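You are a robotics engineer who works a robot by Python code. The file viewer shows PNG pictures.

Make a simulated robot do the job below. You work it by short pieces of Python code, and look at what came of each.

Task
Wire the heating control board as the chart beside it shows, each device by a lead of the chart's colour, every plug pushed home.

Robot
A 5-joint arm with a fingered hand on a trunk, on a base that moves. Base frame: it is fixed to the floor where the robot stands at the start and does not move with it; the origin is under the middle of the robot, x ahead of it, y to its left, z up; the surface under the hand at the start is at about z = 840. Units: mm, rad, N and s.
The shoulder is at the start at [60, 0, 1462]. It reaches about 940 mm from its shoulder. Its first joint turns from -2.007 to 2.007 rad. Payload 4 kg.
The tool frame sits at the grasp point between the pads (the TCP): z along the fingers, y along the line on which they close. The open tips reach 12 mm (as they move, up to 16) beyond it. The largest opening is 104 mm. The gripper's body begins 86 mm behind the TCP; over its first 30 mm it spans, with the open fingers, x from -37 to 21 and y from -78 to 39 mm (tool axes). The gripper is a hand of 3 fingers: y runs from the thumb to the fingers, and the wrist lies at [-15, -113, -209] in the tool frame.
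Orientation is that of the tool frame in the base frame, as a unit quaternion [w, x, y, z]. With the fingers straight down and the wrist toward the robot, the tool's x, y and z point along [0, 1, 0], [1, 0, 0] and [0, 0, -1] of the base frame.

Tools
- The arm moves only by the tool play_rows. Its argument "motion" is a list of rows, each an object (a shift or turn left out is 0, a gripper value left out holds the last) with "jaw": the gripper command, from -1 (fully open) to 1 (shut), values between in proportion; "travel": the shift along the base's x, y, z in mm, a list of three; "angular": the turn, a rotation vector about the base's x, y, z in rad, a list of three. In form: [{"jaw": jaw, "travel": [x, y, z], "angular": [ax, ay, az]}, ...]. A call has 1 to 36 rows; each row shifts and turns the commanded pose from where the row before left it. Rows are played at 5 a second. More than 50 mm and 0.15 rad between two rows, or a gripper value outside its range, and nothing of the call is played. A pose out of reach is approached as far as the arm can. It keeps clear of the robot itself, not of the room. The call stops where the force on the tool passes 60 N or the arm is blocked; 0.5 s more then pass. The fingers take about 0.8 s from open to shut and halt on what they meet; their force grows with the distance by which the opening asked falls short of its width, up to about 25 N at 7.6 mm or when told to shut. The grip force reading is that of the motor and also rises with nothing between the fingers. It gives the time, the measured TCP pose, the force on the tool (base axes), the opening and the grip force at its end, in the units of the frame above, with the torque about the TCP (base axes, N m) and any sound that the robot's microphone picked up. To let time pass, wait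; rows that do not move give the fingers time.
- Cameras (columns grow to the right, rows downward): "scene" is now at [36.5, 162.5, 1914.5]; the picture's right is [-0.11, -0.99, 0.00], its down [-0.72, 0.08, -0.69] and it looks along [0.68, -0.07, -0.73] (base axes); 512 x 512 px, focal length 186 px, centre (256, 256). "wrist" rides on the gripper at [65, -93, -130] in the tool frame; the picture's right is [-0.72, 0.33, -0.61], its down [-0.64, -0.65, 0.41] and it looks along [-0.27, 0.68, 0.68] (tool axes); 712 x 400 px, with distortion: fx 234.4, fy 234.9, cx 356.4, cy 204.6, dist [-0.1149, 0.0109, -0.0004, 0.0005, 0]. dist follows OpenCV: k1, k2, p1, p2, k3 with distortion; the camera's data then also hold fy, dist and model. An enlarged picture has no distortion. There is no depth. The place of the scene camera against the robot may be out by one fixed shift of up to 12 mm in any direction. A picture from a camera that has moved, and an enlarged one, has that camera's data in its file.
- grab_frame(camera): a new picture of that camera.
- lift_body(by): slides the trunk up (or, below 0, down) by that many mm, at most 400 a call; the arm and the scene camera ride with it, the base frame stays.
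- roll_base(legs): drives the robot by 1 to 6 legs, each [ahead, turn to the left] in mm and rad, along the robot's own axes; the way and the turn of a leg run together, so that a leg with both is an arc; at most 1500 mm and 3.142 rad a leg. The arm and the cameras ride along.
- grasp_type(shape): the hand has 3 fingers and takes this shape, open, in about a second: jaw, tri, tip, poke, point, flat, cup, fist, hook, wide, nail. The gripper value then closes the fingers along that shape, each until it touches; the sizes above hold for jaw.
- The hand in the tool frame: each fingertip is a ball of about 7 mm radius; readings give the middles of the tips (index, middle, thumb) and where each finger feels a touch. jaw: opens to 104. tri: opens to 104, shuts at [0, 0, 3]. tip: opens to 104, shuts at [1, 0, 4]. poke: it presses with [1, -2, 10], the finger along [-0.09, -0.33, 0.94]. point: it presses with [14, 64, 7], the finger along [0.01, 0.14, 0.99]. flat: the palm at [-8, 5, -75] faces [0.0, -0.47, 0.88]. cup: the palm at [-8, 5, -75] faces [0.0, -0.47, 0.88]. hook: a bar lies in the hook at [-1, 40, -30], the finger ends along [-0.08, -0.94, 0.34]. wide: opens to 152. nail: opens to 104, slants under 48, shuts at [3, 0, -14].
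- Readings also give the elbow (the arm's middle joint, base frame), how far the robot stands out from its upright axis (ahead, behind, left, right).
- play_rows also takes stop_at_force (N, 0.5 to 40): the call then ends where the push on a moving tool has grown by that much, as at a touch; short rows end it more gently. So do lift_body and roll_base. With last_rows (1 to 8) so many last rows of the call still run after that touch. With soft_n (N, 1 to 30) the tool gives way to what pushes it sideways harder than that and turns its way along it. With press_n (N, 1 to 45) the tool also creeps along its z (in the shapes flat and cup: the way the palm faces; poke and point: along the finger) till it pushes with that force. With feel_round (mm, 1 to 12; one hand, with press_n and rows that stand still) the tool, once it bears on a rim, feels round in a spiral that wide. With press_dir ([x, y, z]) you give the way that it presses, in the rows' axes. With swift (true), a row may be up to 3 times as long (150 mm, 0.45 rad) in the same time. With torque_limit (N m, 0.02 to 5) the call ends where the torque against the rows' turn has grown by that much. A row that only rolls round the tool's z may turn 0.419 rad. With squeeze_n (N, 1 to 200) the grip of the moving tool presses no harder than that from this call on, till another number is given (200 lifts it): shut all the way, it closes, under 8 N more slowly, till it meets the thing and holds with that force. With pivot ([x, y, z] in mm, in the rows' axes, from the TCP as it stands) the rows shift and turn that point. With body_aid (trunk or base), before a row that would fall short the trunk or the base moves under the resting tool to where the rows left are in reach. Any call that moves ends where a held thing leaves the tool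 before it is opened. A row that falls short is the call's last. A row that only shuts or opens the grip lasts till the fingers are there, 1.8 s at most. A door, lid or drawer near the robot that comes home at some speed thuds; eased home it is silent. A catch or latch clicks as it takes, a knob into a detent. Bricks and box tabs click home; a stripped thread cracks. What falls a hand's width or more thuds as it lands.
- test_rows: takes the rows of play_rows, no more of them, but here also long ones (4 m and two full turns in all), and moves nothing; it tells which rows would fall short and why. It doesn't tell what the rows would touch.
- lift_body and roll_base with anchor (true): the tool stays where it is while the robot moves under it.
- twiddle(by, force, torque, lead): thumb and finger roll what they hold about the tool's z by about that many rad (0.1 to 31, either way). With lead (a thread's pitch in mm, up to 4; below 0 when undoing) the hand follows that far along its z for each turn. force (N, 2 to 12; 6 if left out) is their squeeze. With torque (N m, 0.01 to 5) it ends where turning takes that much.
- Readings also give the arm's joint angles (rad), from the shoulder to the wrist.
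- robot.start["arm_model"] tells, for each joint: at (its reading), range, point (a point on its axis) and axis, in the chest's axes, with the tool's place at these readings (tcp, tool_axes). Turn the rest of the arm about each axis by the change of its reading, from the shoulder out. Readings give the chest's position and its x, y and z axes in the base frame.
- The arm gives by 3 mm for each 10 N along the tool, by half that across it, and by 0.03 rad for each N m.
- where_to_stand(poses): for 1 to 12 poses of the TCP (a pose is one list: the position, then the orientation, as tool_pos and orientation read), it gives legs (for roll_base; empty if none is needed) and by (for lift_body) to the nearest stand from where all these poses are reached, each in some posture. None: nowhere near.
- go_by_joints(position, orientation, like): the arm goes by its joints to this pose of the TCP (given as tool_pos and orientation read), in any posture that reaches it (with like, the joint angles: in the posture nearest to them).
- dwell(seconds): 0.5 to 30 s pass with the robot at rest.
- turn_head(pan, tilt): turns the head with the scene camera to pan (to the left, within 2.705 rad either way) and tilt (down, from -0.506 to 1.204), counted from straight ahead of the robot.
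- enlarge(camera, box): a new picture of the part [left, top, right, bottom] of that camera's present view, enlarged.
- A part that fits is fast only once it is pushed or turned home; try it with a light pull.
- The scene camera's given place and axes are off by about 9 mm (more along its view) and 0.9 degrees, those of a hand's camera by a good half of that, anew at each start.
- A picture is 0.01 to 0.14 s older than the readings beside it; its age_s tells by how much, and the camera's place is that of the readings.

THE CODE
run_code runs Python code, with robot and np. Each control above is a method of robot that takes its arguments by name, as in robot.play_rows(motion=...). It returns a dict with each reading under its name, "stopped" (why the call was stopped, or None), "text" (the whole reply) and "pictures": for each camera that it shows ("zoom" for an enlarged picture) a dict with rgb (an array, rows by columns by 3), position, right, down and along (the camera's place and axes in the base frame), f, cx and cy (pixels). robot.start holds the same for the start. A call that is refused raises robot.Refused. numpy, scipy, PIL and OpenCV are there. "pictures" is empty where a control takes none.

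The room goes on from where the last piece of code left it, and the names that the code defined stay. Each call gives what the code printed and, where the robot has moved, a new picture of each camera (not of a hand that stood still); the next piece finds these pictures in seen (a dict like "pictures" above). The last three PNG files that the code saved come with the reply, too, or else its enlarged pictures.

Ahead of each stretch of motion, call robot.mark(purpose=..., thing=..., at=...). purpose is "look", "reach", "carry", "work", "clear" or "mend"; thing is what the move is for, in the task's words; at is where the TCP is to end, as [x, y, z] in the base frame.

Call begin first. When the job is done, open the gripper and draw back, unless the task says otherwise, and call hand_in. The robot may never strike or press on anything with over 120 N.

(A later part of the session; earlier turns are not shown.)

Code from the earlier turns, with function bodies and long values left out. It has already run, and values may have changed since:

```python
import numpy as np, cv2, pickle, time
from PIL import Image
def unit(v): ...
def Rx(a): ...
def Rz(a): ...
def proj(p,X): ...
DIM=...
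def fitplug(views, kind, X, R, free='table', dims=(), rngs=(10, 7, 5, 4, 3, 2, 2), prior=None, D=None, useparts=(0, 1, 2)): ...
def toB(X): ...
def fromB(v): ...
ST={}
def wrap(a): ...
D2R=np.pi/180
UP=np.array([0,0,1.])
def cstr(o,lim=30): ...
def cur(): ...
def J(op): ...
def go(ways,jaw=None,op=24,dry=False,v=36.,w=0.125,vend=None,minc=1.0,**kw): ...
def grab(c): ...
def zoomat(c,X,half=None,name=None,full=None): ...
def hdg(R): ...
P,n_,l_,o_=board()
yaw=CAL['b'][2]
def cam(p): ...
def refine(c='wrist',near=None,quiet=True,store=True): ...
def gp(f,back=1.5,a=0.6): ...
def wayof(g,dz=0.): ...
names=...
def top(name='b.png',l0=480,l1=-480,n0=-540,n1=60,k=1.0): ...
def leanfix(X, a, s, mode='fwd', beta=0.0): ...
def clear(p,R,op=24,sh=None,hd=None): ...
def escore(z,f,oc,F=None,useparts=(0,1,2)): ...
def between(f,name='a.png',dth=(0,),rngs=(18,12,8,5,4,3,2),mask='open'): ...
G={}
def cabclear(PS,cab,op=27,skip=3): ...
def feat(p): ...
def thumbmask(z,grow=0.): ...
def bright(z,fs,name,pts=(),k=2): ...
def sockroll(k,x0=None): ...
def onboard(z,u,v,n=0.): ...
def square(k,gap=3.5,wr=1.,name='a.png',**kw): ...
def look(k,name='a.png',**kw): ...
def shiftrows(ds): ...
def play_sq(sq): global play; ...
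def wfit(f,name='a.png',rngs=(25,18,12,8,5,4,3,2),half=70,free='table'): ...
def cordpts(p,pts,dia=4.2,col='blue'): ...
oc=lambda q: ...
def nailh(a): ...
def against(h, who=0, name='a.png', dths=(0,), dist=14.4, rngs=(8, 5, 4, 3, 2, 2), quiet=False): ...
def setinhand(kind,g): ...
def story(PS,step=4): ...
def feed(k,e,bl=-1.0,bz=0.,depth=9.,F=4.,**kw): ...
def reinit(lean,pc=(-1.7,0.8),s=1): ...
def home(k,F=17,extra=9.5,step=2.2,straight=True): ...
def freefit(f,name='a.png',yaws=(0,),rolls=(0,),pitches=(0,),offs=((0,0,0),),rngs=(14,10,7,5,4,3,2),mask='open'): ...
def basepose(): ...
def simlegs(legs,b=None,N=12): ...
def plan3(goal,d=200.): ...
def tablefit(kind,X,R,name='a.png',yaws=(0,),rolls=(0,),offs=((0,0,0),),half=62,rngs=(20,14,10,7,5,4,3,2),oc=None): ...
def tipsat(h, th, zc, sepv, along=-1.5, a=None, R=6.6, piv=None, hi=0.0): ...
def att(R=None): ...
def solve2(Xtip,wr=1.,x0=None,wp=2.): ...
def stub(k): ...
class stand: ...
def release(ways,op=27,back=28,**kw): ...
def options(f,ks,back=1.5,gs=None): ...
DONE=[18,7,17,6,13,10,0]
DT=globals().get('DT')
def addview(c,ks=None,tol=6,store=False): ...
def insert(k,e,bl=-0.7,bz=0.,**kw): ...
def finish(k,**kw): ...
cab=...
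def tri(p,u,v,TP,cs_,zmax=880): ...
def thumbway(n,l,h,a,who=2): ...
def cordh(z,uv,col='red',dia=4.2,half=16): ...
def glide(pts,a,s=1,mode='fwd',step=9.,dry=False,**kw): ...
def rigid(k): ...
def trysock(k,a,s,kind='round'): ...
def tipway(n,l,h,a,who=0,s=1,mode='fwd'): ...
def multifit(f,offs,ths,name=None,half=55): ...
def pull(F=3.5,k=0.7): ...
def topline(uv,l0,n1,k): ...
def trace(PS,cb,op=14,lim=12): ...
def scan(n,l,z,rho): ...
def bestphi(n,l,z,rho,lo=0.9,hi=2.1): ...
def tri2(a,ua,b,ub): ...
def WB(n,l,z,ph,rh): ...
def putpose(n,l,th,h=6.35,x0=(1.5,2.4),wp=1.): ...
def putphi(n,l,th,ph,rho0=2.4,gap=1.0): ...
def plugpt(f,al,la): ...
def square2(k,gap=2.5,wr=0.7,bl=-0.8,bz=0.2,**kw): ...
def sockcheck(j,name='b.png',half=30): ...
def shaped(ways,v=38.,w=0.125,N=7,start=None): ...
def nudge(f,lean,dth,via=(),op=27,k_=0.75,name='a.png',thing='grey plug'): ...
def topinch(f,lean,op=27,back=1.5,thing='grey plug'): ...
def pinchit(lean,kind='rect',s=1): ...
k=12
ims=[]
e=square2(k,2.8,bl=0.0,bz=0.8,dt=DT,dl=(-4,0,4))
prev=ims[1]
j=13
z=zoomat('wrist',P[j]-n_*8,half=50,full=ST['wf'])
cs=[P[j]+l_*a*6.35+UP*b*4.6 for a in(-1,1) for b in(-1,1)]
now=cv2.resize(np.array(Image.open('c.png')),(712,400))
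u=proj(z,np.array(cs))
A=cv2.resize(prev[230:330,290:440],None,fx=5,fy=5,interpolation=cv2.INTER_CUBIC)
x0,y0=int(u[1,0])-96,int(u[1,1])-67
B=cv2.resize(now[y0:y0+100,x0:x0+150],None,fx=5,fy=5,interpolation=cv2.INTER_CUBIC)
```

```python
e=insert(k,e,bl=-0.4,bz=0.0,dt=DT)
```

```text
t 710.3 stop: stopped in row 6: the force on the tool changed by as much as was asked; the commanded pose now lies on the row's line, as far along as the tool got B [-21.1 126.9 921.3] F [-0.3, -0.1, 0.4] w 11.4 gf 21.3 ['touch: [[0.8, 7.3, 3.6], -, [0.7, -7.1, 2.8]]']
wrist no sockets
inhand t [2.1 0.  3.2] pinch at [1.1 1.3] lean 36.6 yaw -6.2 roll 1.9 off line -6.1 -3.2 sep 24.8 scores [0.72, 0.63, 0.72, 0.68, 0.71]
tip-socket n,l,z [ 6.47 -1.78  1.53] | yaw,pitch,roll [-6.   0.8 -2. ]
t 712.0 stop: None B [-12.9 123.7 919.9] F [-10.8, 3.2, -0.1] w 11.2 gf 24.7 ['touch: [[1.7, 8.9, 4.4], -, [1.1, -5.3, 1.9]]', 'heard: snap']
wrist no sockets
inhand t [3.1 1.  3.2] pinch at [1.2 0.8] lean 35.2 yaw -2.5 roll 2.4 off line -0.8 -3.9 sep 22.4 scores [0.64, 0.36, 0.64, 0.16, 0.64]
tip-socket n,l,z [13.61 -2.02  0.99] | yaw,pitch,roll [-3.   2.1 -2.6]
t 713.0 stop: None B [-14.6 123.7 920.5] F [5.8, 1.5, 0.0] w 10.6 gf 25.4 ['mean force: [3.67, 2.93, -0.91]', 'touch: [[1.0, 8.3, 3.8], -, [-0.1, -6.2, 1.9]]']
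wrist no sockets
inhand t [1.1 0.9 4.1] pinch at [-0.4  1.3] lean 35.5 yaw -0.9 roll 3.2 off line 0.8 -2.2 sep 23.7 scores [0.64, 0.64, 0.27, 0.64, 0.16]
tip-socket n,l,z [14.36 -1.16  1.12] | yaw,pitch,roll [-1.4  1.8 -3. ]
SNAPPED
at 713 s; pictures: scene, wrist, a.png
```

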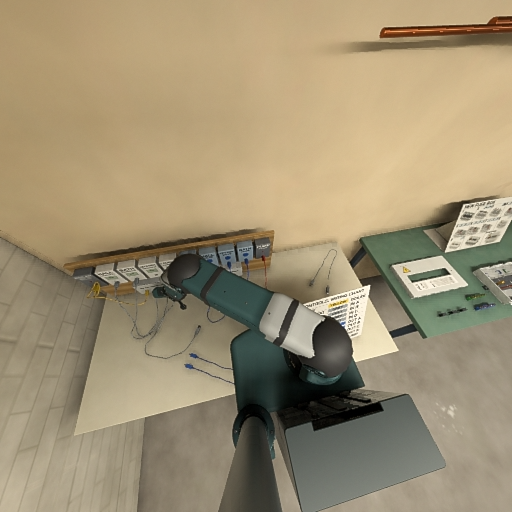

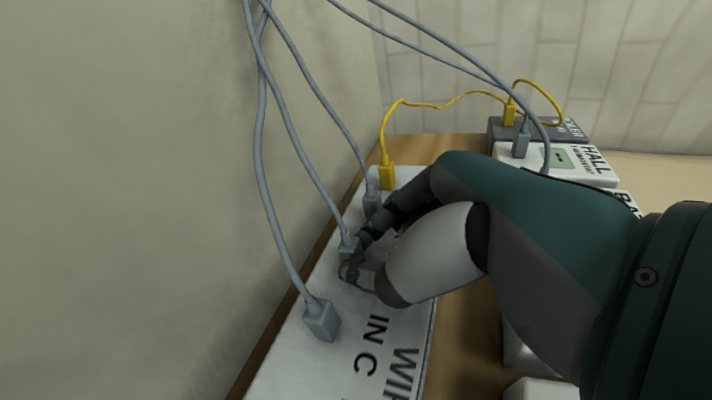

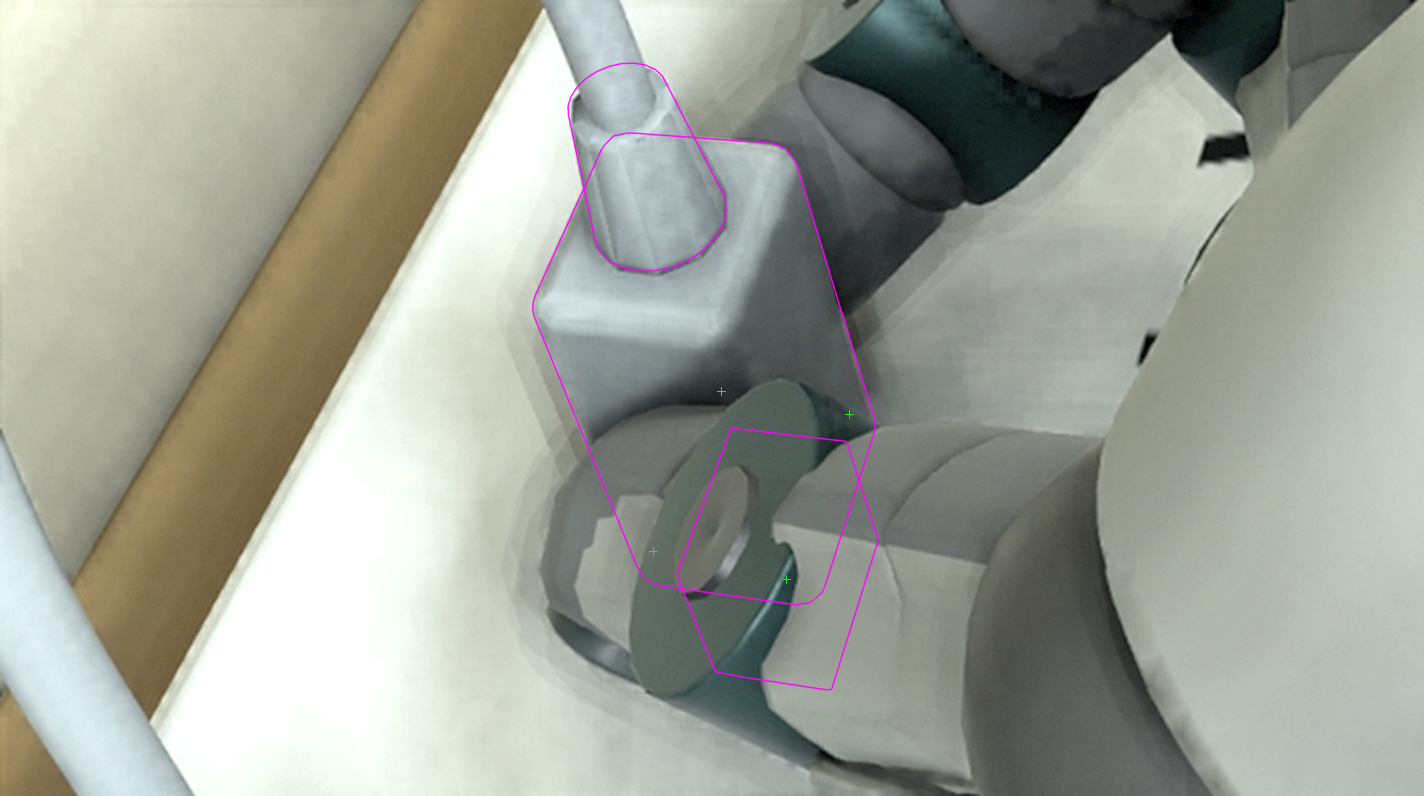

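```python
DONE.append(12)
im=top('b.png',l0=330,l1=-200,n0=-500,n1=-80,k=1.8)
robot.mark(purpose='clear',thing='let go of the plug in IN B',at=[float(x) for x in ST['p']-ST['R'][:,2]*50])
c=cur();b=c.copy();b[:3]+=-ST['R'][:,2]*48
release([b],op=26,back=28)
ST['wf']=grab('wrist')
def seatpics(js,name='c.png',mm=34):
    ims=[]
    for j in js:
        cp,cR=cam(ST['wf']);d=np.linalg.norm(P[j]-cp);z=zoomat('wrist',P[j]-n_*10,half=max(20,234*mm/d),full=ST['wf'])
        im=z['rgb'].astype(float);im=np.clip(im*200/np.percentile(im,90),0,255).astype(np.uint8).copy();v=unit(cp-P[j])
        cv2.putText(im,'%s view l %.0f z %.0f'%(names[j],np.degrees(np.arctan2(v@l_,-v@n_)),np.degrees(np.arctan2(v[2],-v@n_))),(5,20),0,0.6,(255,0,255),2);ims.append(im)
    if len(ims)%2: ims.append(ims[0]*0)
    Image.fromarray(np.vstack([np.hstack(ims[i:i+2]) for i in range(0,len(ims),2)])).save(name)
seatpics([10,11,12,13])
```

```text
rows 4 | wc 12 tip@1
t 715.9 stop: None B [-45.7 123.  957.1] F [0.0, -0.6, -0.5] w 28.9 gf 0.0 []
   miss [-2.6 -0.7 -0.7]
at 716 s; pictures: scene, wrist, b.png, c.png
```

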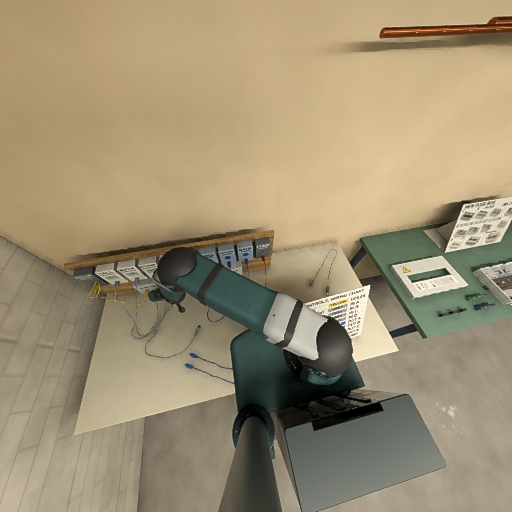

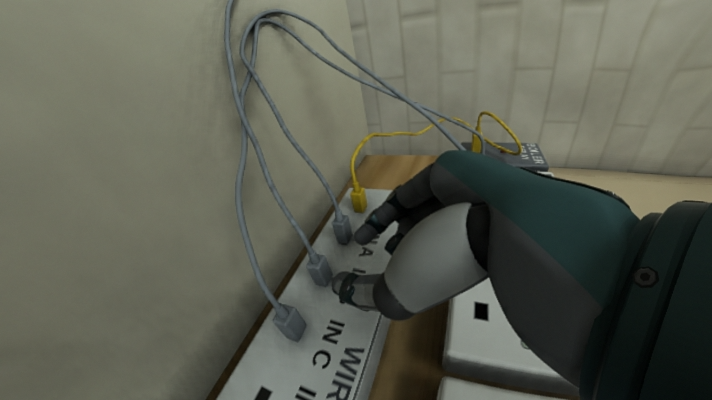

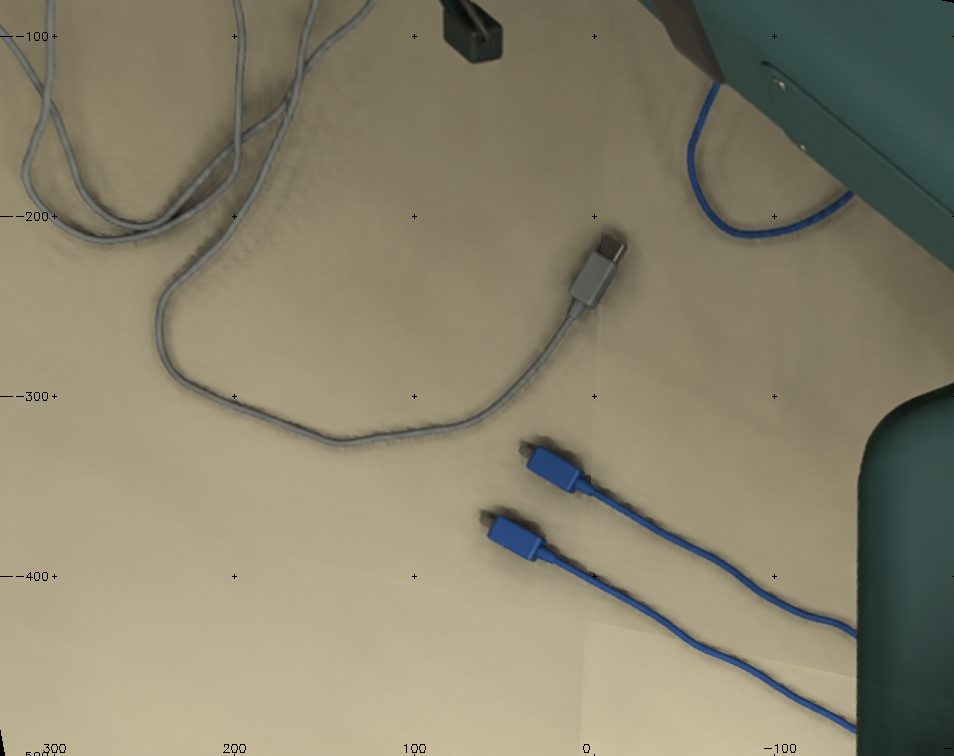

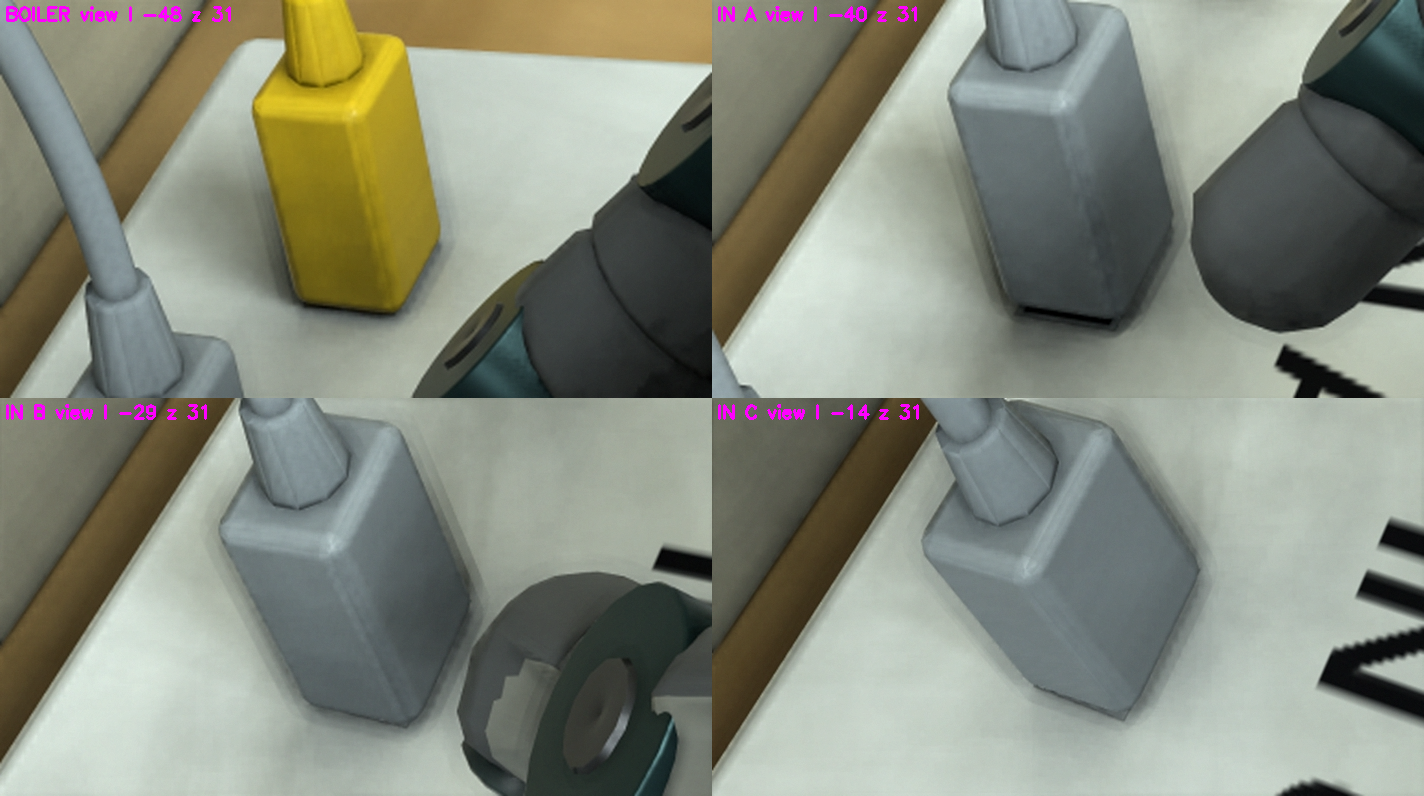

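```python
refine(near=P[12])
def seatfit(j,mm=40,quiet=False):
    kind='rect' if j%10<5 else 'round';D_=DIM[kind];cp,cR=cam(ST['wf']);d=np.linalg.norm(P[j]-cp);z=zoomat('wrist',P[j]-n_*16,half=max(22,234*mm/d),full=ST['wf']);out=[];F=feat(z)
    def prior(X,Q):
        m=X+Q[:,0]*(D_['L']/2+4)-P[j];return np.r_[m@l_/0.25,m[2]/0.25,Q[:,0]@l_/0.03,Q[2,0]/0.03]
    for g_ in (0,1.5,3):
      for ro in ((0,) if kind=='rect' else (0,30,60,90,120,150)):
        h=fitplug([(z,None)],kind,P[j]-n_*(D_['L']/2+g_),Rz(yaw)@Rx(ro*D2R),free='all',rngs=(8,6,4,3,2),prior=prior);h['sc']=escore(z,h,None,F);h['z']=z;out.append(h)
    h=max(out,key=lambda h:h['sc']);m=h['X']+h['R'][:,0]*D_['L']/2-P[j];Q=h['R']
    print(names[j],'front face n,l,z',np.round([m@n_,m@l_,m[2]],2),'yaw %.1f pitch %.1f roll %.1f'%(np.degrees(np.arcsin(Q[:,0]@l_)),np.degrees(np.arcsin(Q[2,0])),np.degrees(np.arctan2(Q[2,1],Q[2,2]))),'sc %.2f'%h['sc']);return h
ims=[]
for j in (10,11,12,13):
    h=seatfit(j);bright(h['z'],[h],'c.png');ims.append(cv2.resize(np.array(Image.open('c.png')),(712,400)))
Image.fromarray(np.vstack([np.hstack(ims[:2]),np.hstack(ims[2:])])).save('c.png')
```

```text
wrist refined by [3] [ 0.3 -0.3 -0.4] [ 0.4 -0.5 -0. ] res 0.02
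BOILER front face n,l,z [0.93 0.58 0.01] yaw -0.7 pitch -0.2 roll -0.0 sc 0.70
IN A front face n,l,z [0.51 0.97 0.  ] yaw -2.8 pitch -0.3 roll -0.4 sc 0.50
IN B front face n,l,z [-0.1   0.47  0.12] yaw 1.7 pitch -1.6 roll -6.1 sc 0.40
IN C front face n,l,z [ 1.51  0.77 -0.19] yaw -2.0 pitch 1.6 roll -1.7 sc 0.40
at 716 s; pictures: c.png
```

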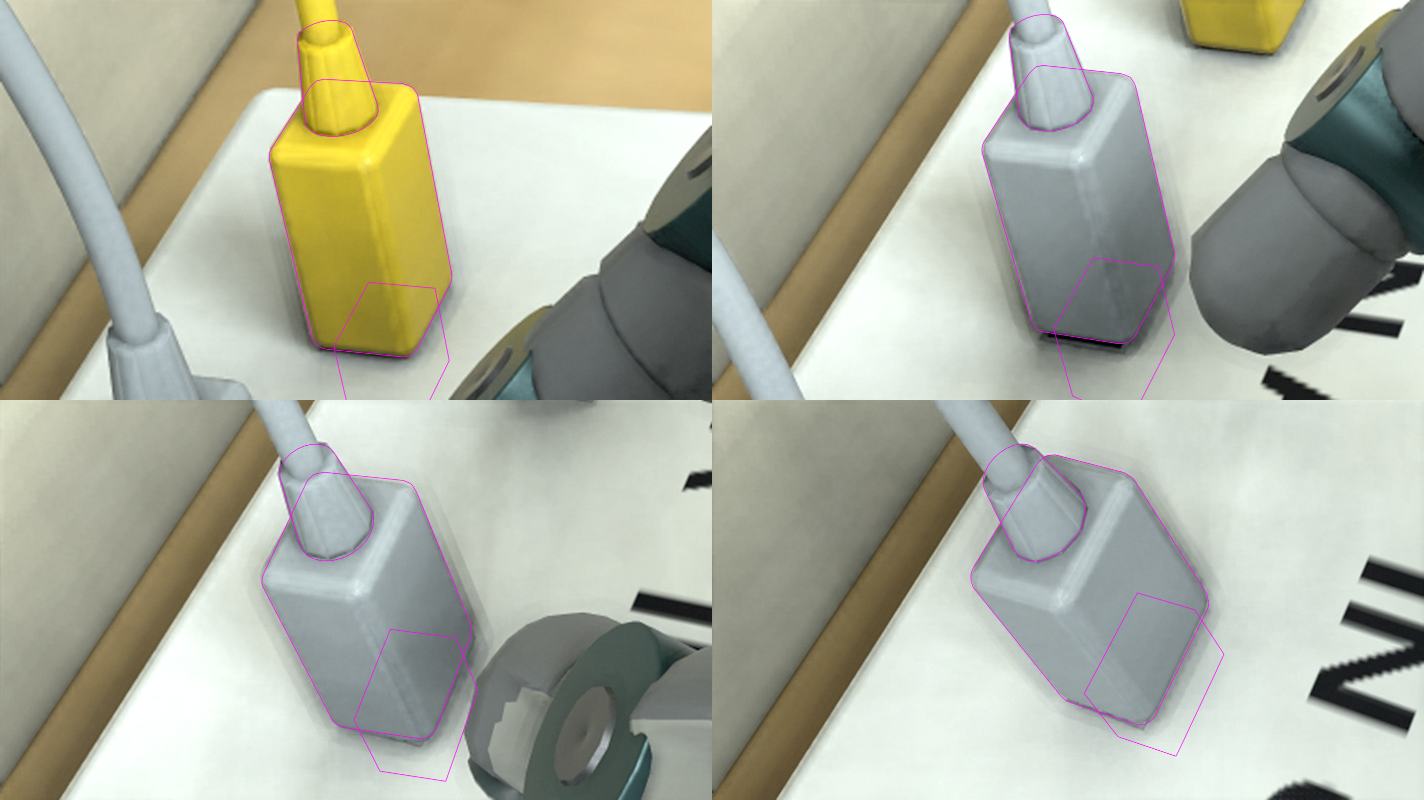

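```python
f=G['g3a']=dict(kind='rect',X=fromB([-237,2,846.35]),R=Rz(yaw-28*D2R))
g=leanfix(gp(f),46*D2R,1);print(np.degrees(wrap(g['th']-yaw)),g['D'],cstr(clear(g['p'],g['R'],40)))
W=[WB(-130,90,955,0.62,-0.97),wayof(g,34)+np.r_[n_*8,0,0]]
robot.mark(purpose='reach',thing='right plug of the third grey lead',at=[float(x) for x in g['p']])
PS=go(W,op=40,dry=True);print([cabclear(PS,cb_,40) for cb_ in (cab,stub(13),stub(12))])
go(W,op=40,jaw=J(40),v=30)
ST['wf']=grab('wrist')
f=G['g3a']=multifit(f,[(0,0),(4,0),(-4,0),(0,4),(0,-4)],[0,7,-7],name='a.png',half=60);print(ST['r']['fingertips'])
```

```text
17.767952880820836 457.0214412758235 tips 3 tip; table 13 idx; trunk 3 fore
rows 10 | trunk 4 fore@10
[(np.float64(44.2), 'tip', 10), (np.float64(53.9), 'tip', 3), (np.float64(58.9), 'tip', 3)]
rows 11 | trunk 4 fore@11
t 718.5 stop: None B [-232.7    2.3  887.1] F [0.0, -0.7, 1.0] w 41.3 gf 0.1 []
   miss [-0.   0.7 -0.4] [ 2.  1. -0.]
[-235.9    1.3  846.4] heading -31.4 [0.64, 0.64, 0.64, 0.64, 0.64]
[[-0.3, 27.2, 3.4], [-8.8, -3.1, -47.0], [0.4, -28.4, 1.7]]
at 719 s; pictures: scene, wrist, a.png
```

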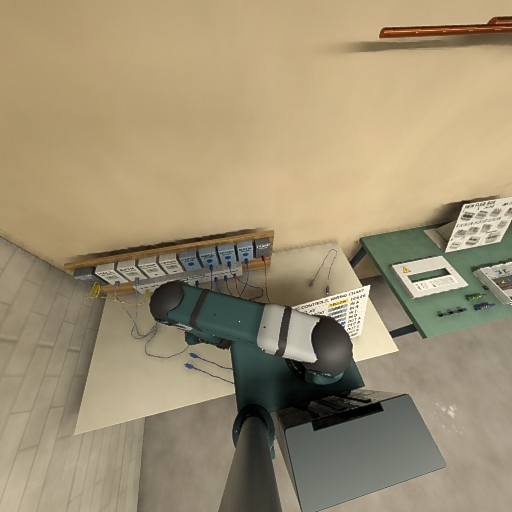

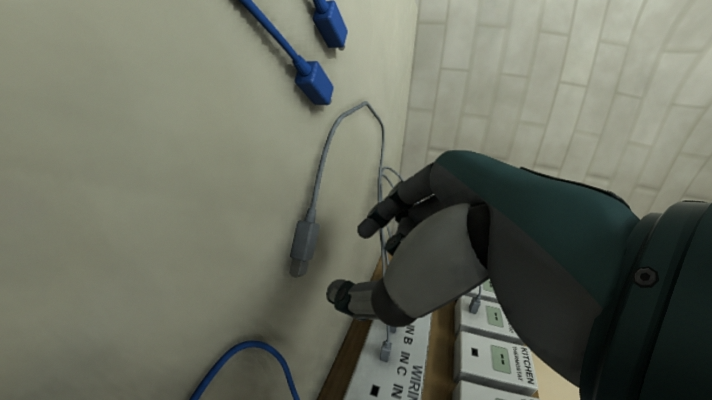

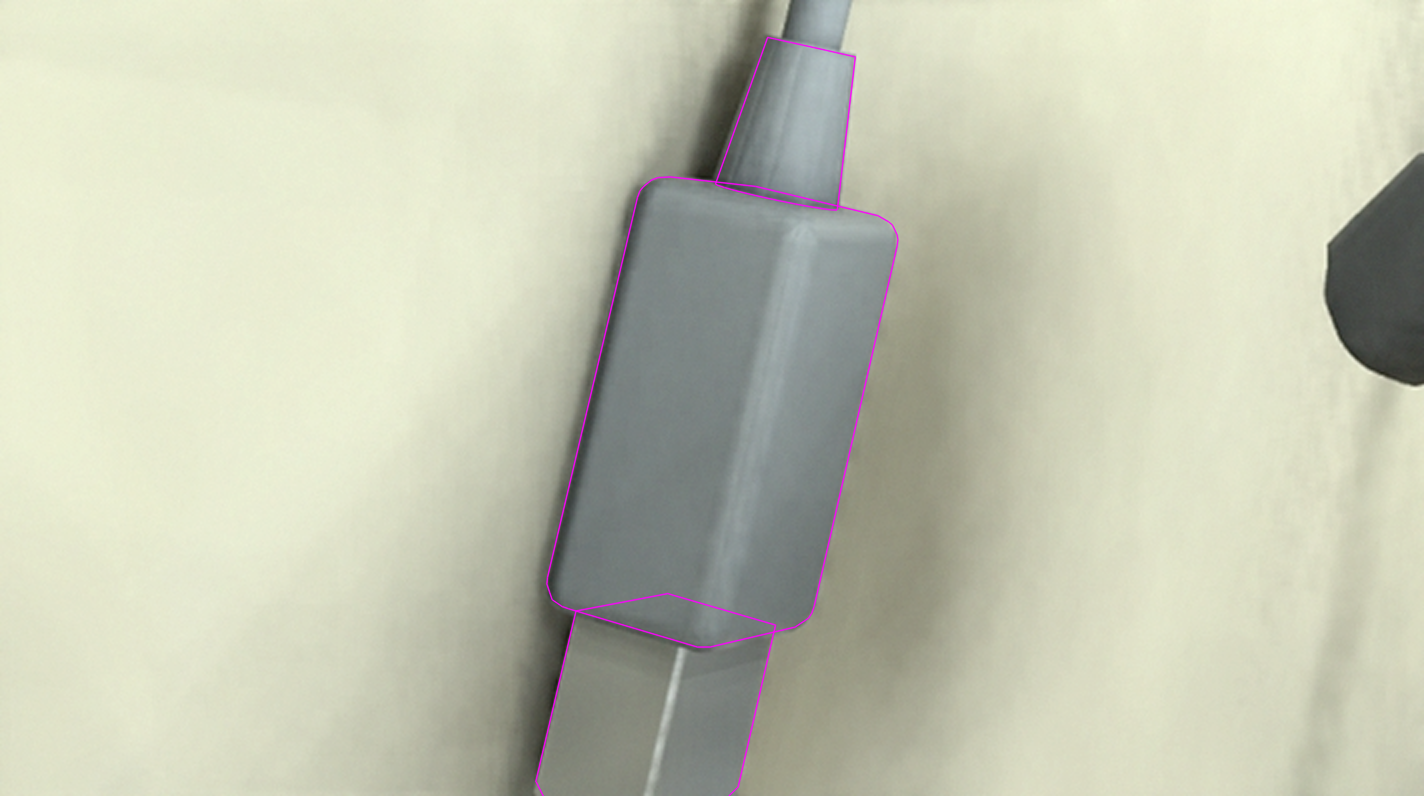

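```python
f=G['g3a']=nudge(f,42,24,op=41,k_=0.8,thing='right plug of the third grey lead')
```

```text
rows 5 | tips 3 tip@5; table 14 idx@5; trunk 7 fore@1
t 720.4 stop: None B [-238.9    2.9  852.9] F [-0.2, 0.5, 0.4] w 41.3 gf 0.0 []
   miss [-0.6 -2.2 -0.2] [-5. -3.  4.]
rows 7 | tips 2 tip@7; table 13 idx@1; trunk 13 fore@1
t 722.1 stop: None B [-222.1   34.9  852. ] F [-0.1, -1.0, 0.2] w 41.3 gf 0.1 []
   miss [ 1.9  0.4 -0.2] [ 3.  6. -8.]
[-223.2   28.4  846.4] heading -12.3 [0.6, 0.6, 0.6, 0.18, 0.18]
want 15.358630334749984
at 722 s; pictures: scene, wrist, a.png
```

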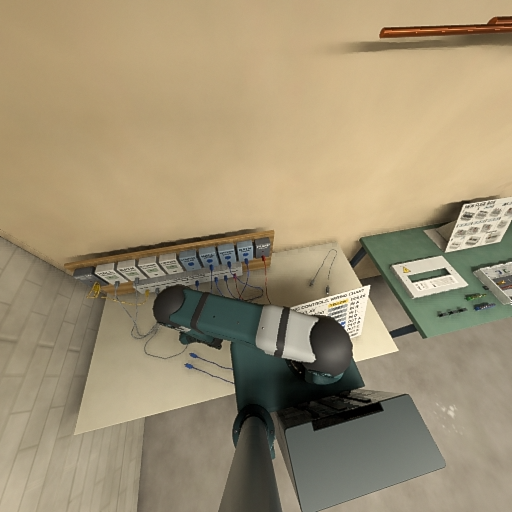

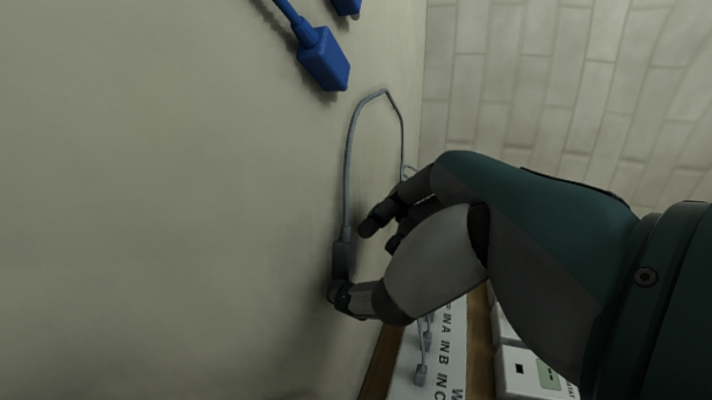

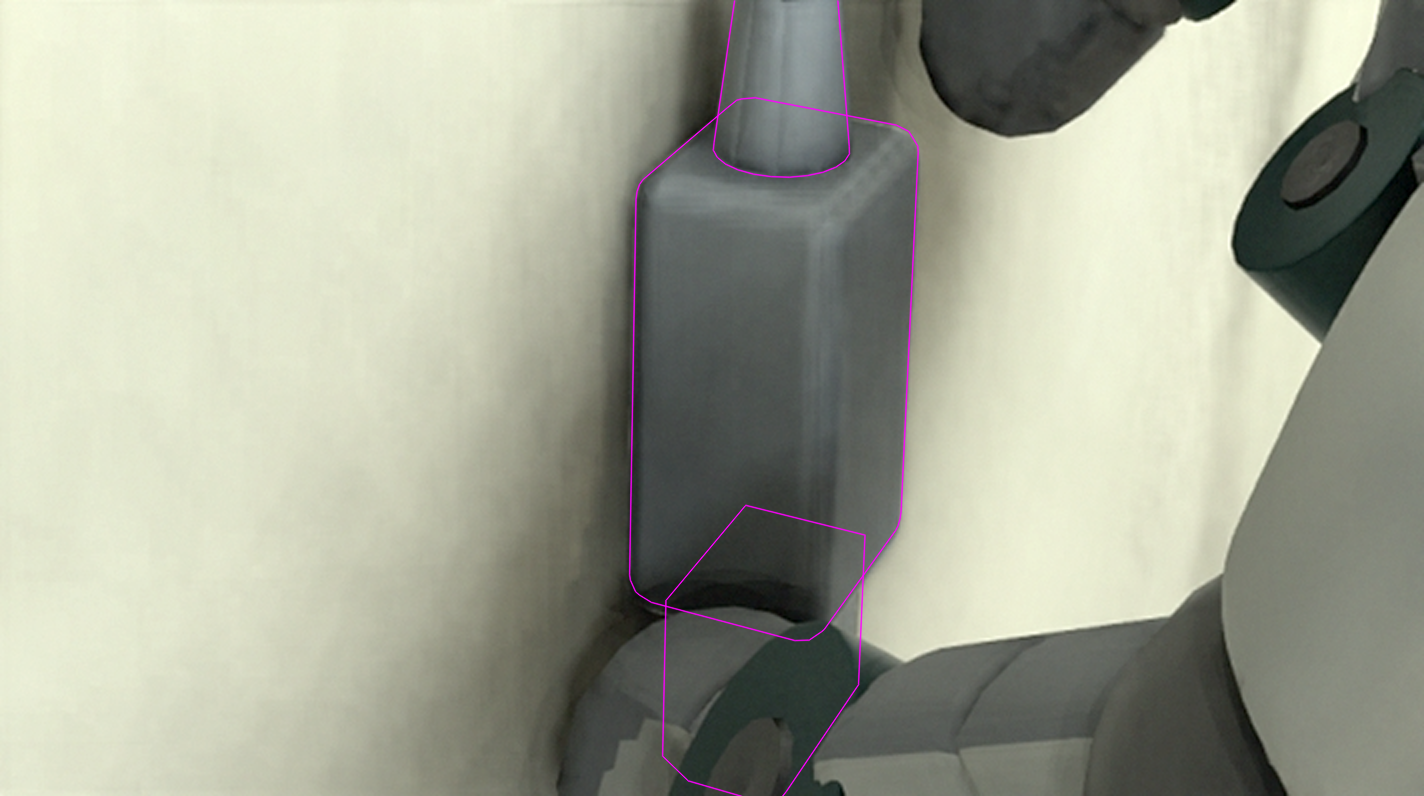

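```python
def arcnudge(f,lean0,lean1,dth,rad=85.,op=41,name='a.png',who=2):
    piv=f['X']-f['R'][:,0]*rad;T=ST['p']+ST['R']@np.array(ST['r']['fingertips'])[who];W=[]
    for t in (1/3,2/3,1):
        B=toB(piv+Rz(dth*t*D2R)@(T-piv));W.append(tipway(B[0],B[1],11.4,lean0+(lean1-lean0)*t,who=who))
    robot.mark(purpose='reach',thing='grey plug: turn its nose toward the pinch',at=[float(x) for x in W[-1][:3]])
    go(W,op=op,v=8,vend=3);ST['wf']=grab('wrist');Q=Rz(dth*D2R)
    f1=dict(kind=f['kind'],X=piv+Q@(f['X']-piv),R=Q@f['R'])
    h=multifit(f1,[(0,0),(0,3),(0,-3),(4,0),(-4,0)],[0,6,-6],name=name,half=60)
    print('want',np.degrees(wrap(leanfix(gp(h),lean1*D2R,1)['th']-yaw)));h['s']=-1 if who==2 else 1;return h
f=G['g3a']=arcnudge(f,42,46,32,rad=80)
```

```text
rows 9 | tips 2 tip@1; table 13 idx@9
t 724.2 stop: None B [-218.5   87.5  852.4] F [-0.2, 0.0, -0.6] w 41.7 gf 0.1 []
   miss [-1.3  0.   0.4] [-5. -4.  5.]
[-218.5   76.4  846.4] heading 12.9 [0.56, 0.56, 0.56, 0.41, 0.36]
want 19.475855482041336
at 724 s; pictures: scene, wrist, a.png
```

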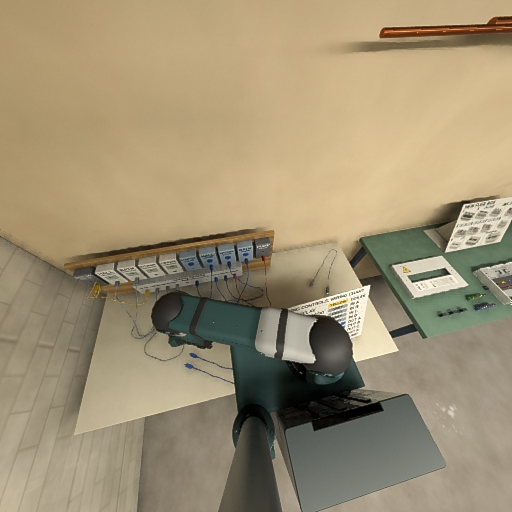

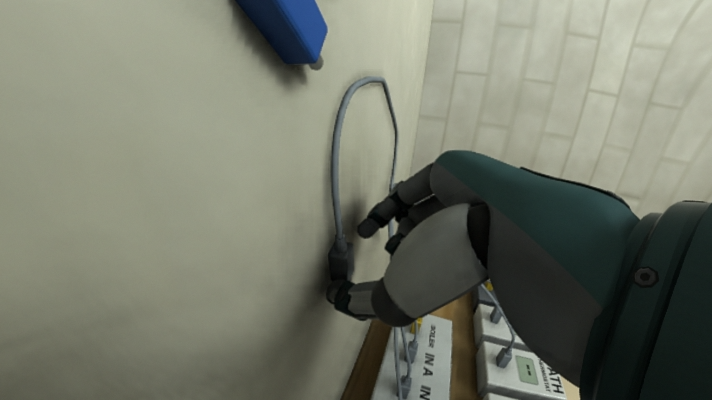

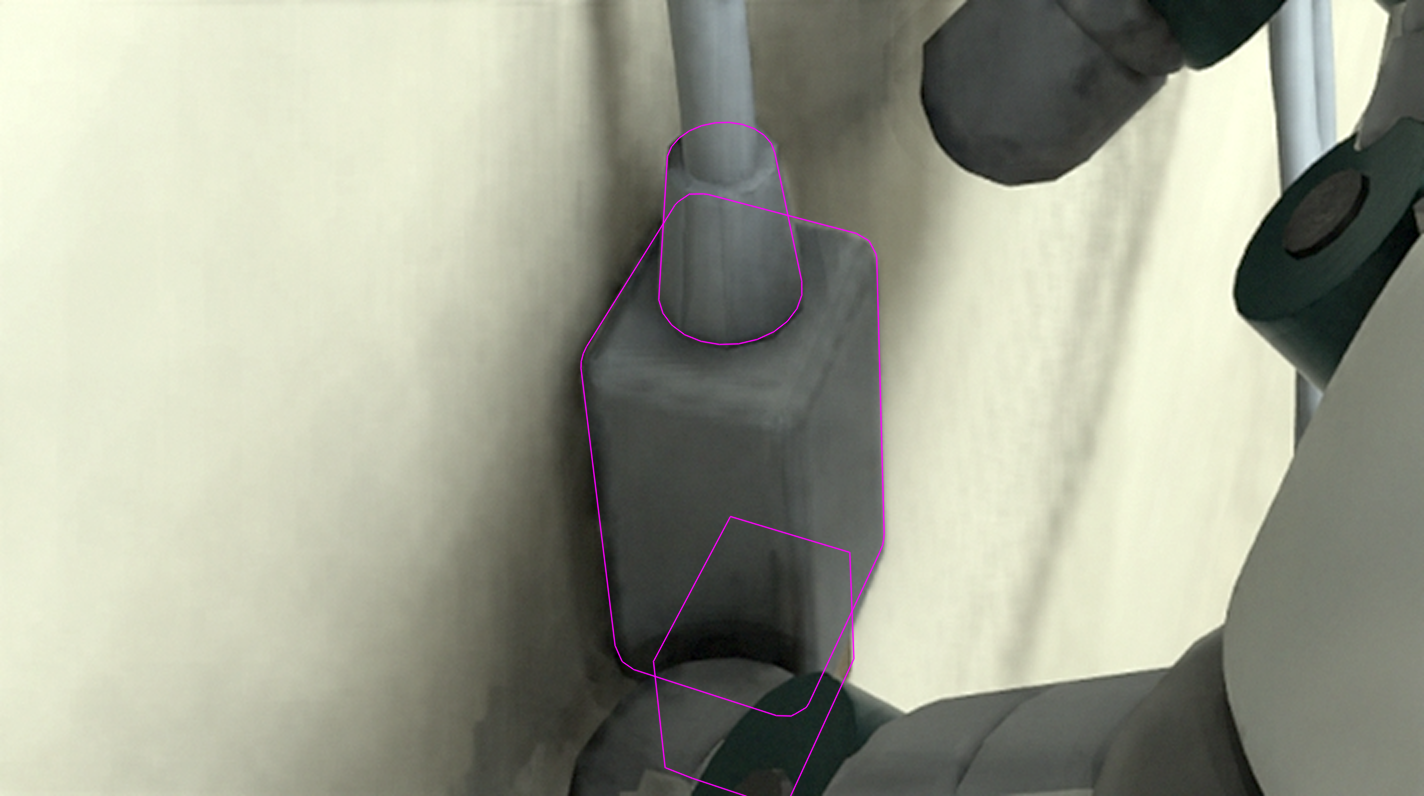

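```python
f=G['g3a']=arcnudge(f,46,47.5,10,rad=80,name='b.png')
g=leanfix(gp(f),47.5*D2R,1);side=np.cross(UP,f['R'][:,0])
if abs(np.degrees(wrap(hdg(f['R'])-g['th'])))<6 and f['sc']>0.4:
    robot.mark(purpose='reach',thing='right plug of the third grey lead',at=[float(x) for x in g['p']])
    go([cur()+np.r_[-side*10-f['R'][:,0]*2+UP*0.7,0,0],wayof(g,2.0)],op=40,v=9,vend=3,jaw=lambda i,N:J(41) if i<N-3 else J(28))
    ST['wf']=grab('wrist');h=between(f,dth=(0,-3));print(ST['r']['fingertips'])
```

```text
rows 4 | tips 2 tip@3; table 12 idx@4
t 725.3 stop: None B [-220.7  103.2  852.2] F [1.1, -0.2, 0.4] w 41.7 gf 0.0 []
   miss [0.1 0.7 0. ] [ 0.  3. -2.]
[-221.9   89.8  846.4] heading 20.8 [0.52, 0.51, 0.51, 0.5, 0.5]
want 21.178090209253867
rows 4 | tips 3 tip@1; table 12 idx@1
t 726.6 stop: None B [-228.1   88.5  854.5] F [0.5, -0.7, -0.6] w 24.1 gf 0.1 []
   miss [-1.3 -0.2  0.1] [-1.  3. -2.]
between: t [-1.7 -1.3 14.9] along 9.3 yaw -9.8 heading 11.3 scores [0.54, 0.52]
[[1.2, 17.0, 4.3], [-8.3, -3.8, -47.9], [-0.1, -18.9, 2.1]]
at 727 s; pictures: scene, wrist, b.png, a.png
```

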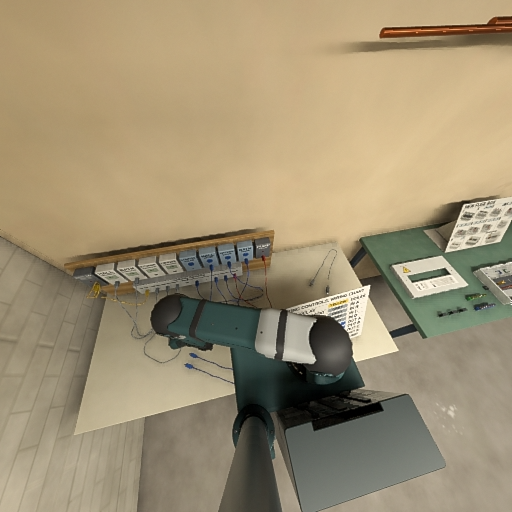

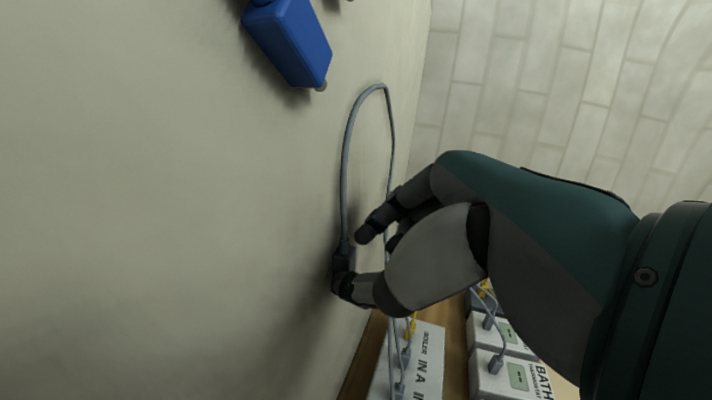

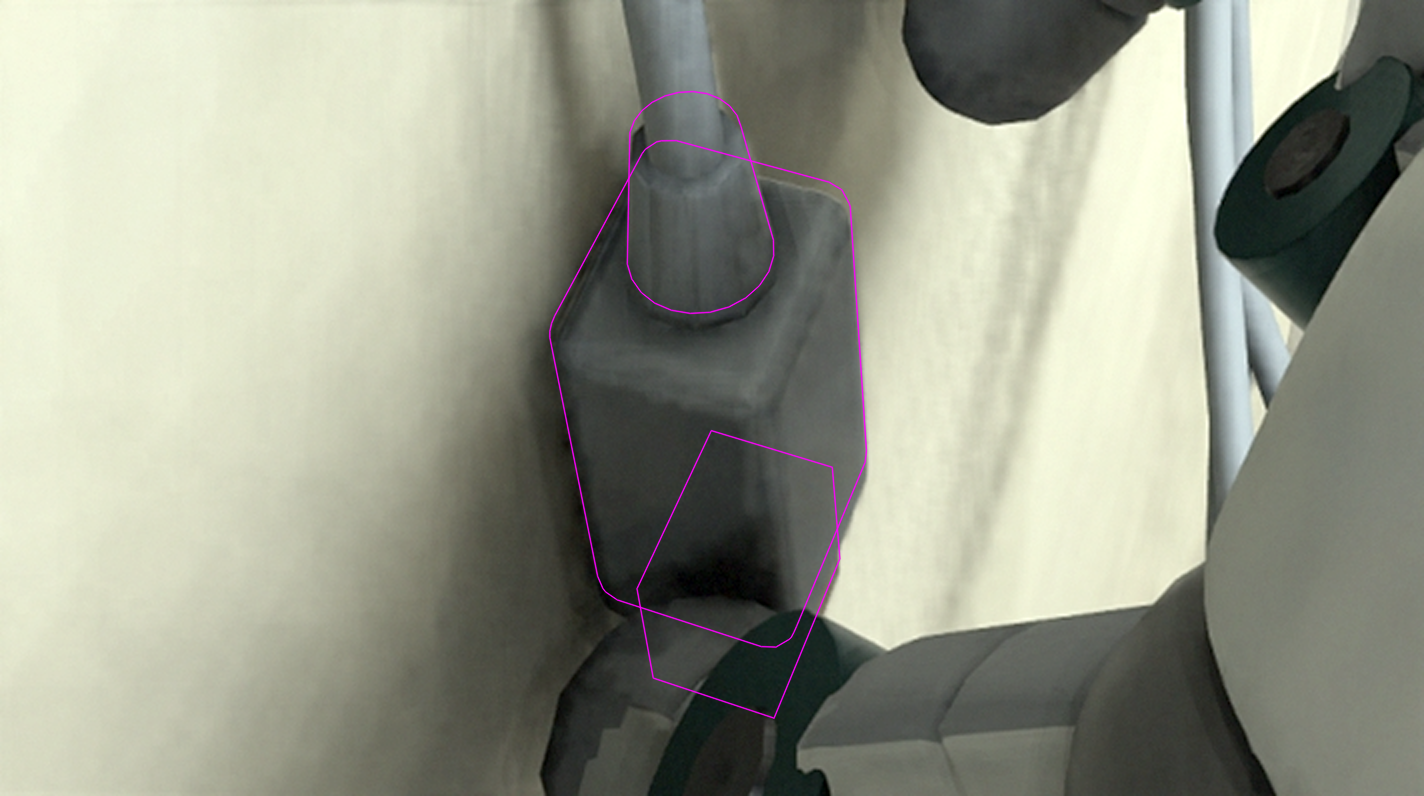

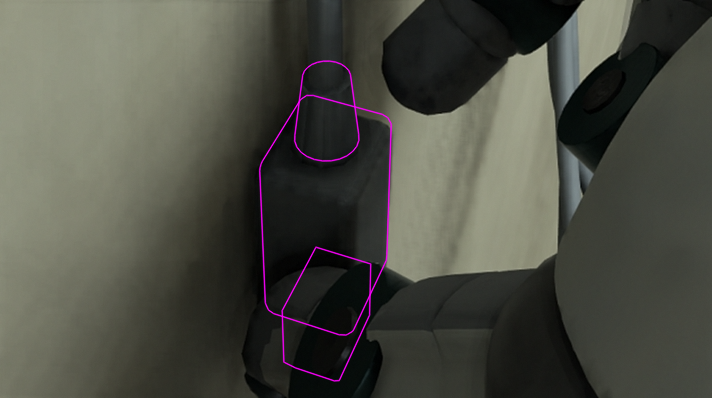

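```python
h=multifit(h,[(0,0),(4,0),(-4,0),(-8,0),(0,3),(0,-3)],[0,5,10,-5],name='a.png',half=60)
h2=freefit(h,name='b.png',yaws=(0,5,10),pitches=(0,-6),offs=((0,0,0),(-5,0,0)))
```

```text
[-214.1   91.8  846.4] heading 10.2 [0.57, 0.57, 0.55, 0.55, 0.55]
[0.65, 0.65, 0.65, 0.65, 0.64, 0.64] at [-219.1   83.4  849.2] hd 7.2 pitch 1.7 roll -5.0 fingers [[-9.4, 22.5, 4.5], [-1.4, -12.6, 3.7]]
at 727 s; pictures: a.png, b.png
```

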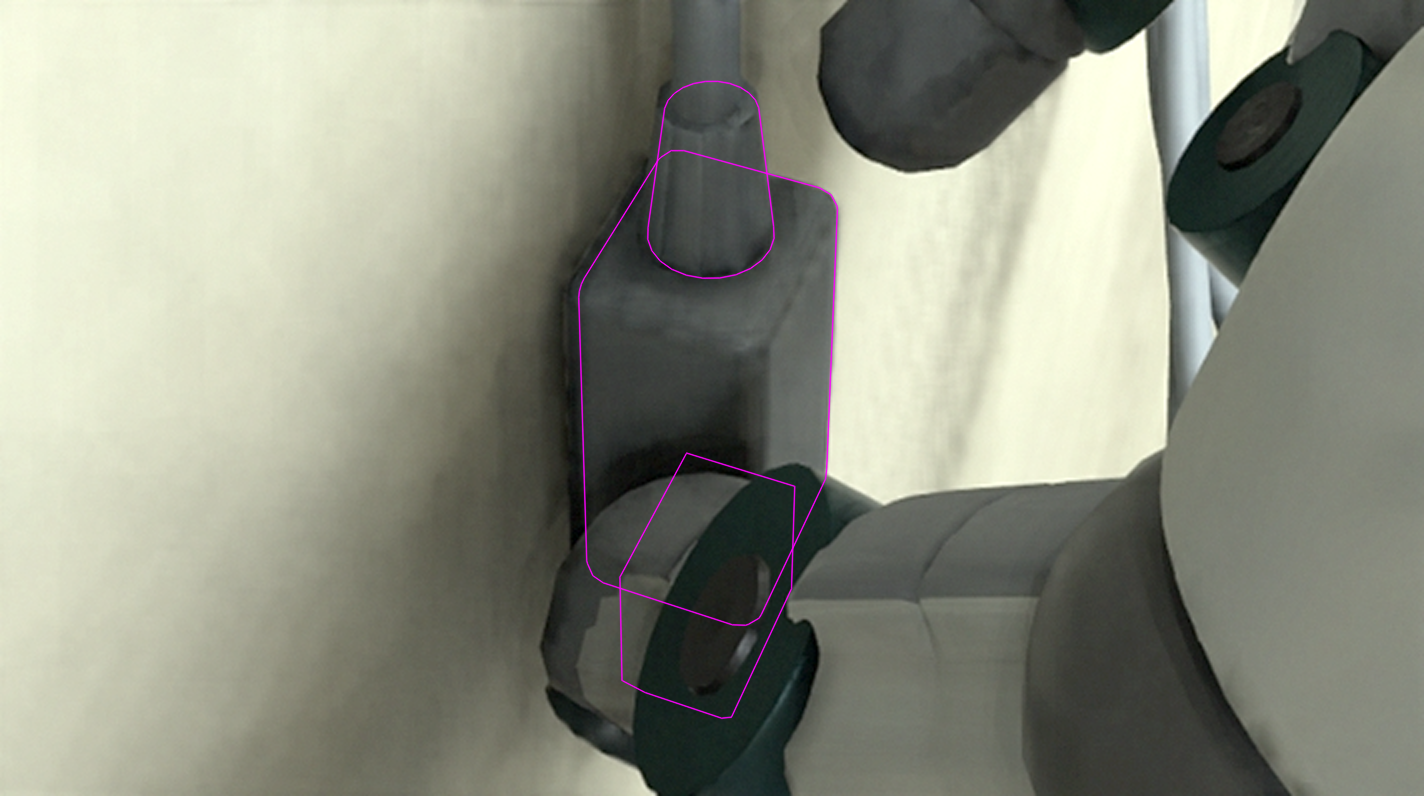

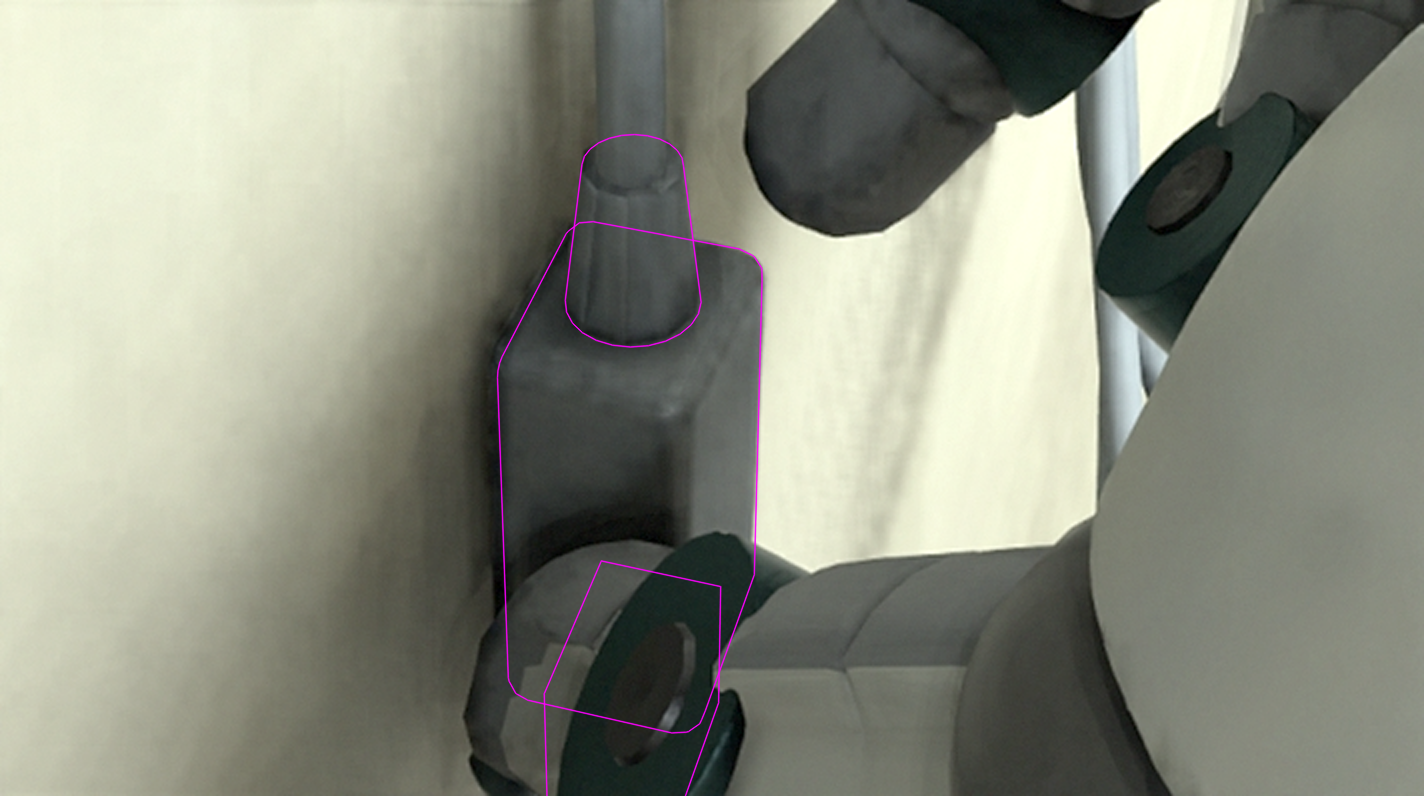

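```python
f=dict(kind='rect',X=fromB([-218,85,846.35]),R=Rz(yaw+9*D2R))
piv=f['X']-f['R'][:,0]*70;T=f['X']+f['R'][:,0]*18-np.cross(UP,f['R'][:,0])*13.0;W=[]
for t in (0.15,0.45,0.75,1):
    B=toB(piv+Rz(33*t*D2R)@(T-piv));W.append(tipway(B[0],B[1],11.4,46,who=2))
print([np.round(toB(w[:3])) for w in W])
robot.mark(purpose='reach',thing='right plug of the third grey lead: turn its nose toward the pinch',at=[float(x) for x in W[-1][:3]])
go(W,op=30,v=9,vend=3,jaw=J(31));ST['wf']=grab('wrist');Q=Rz(29*D2R)
f1=dict(kind='rect',X=piv+Rz(33*D2R)@(f['X']-piv),R=Q@f['R'])
f=multifit(f1,[(0,0),(0,3),(0,-3),(4,0),(-4,0)],[0,6,-6],name='a.png',half=60)
print('want',np.degrees(wrap(leanfix(gp(f),46*D2R,1)['th']-yaw)))
```

```text
[array([-206.,  100.,  853.]), array([-209.,  115.,  853.]), array([-215.,  129.,  853.]), array([-222.,  140.,  853.])]
rows 10 | tips 2 tip@4; table 12 idx@4
t 729.4 stop: None B [-220.5  139.7  852.4] F [0.7, -0.1, 0.6] w 29.5 gf 0.0 []
   miss [ 1.5 -0.4  0.1] [ 0.  2. -3.]
[-225.6  125.1  846.4] heading 40.0 [0.56, 0.56, 0.56, 0.26, 0.25]
want 22.120324459606696
at 729 s; pictures: scene, wrist, a.png
```

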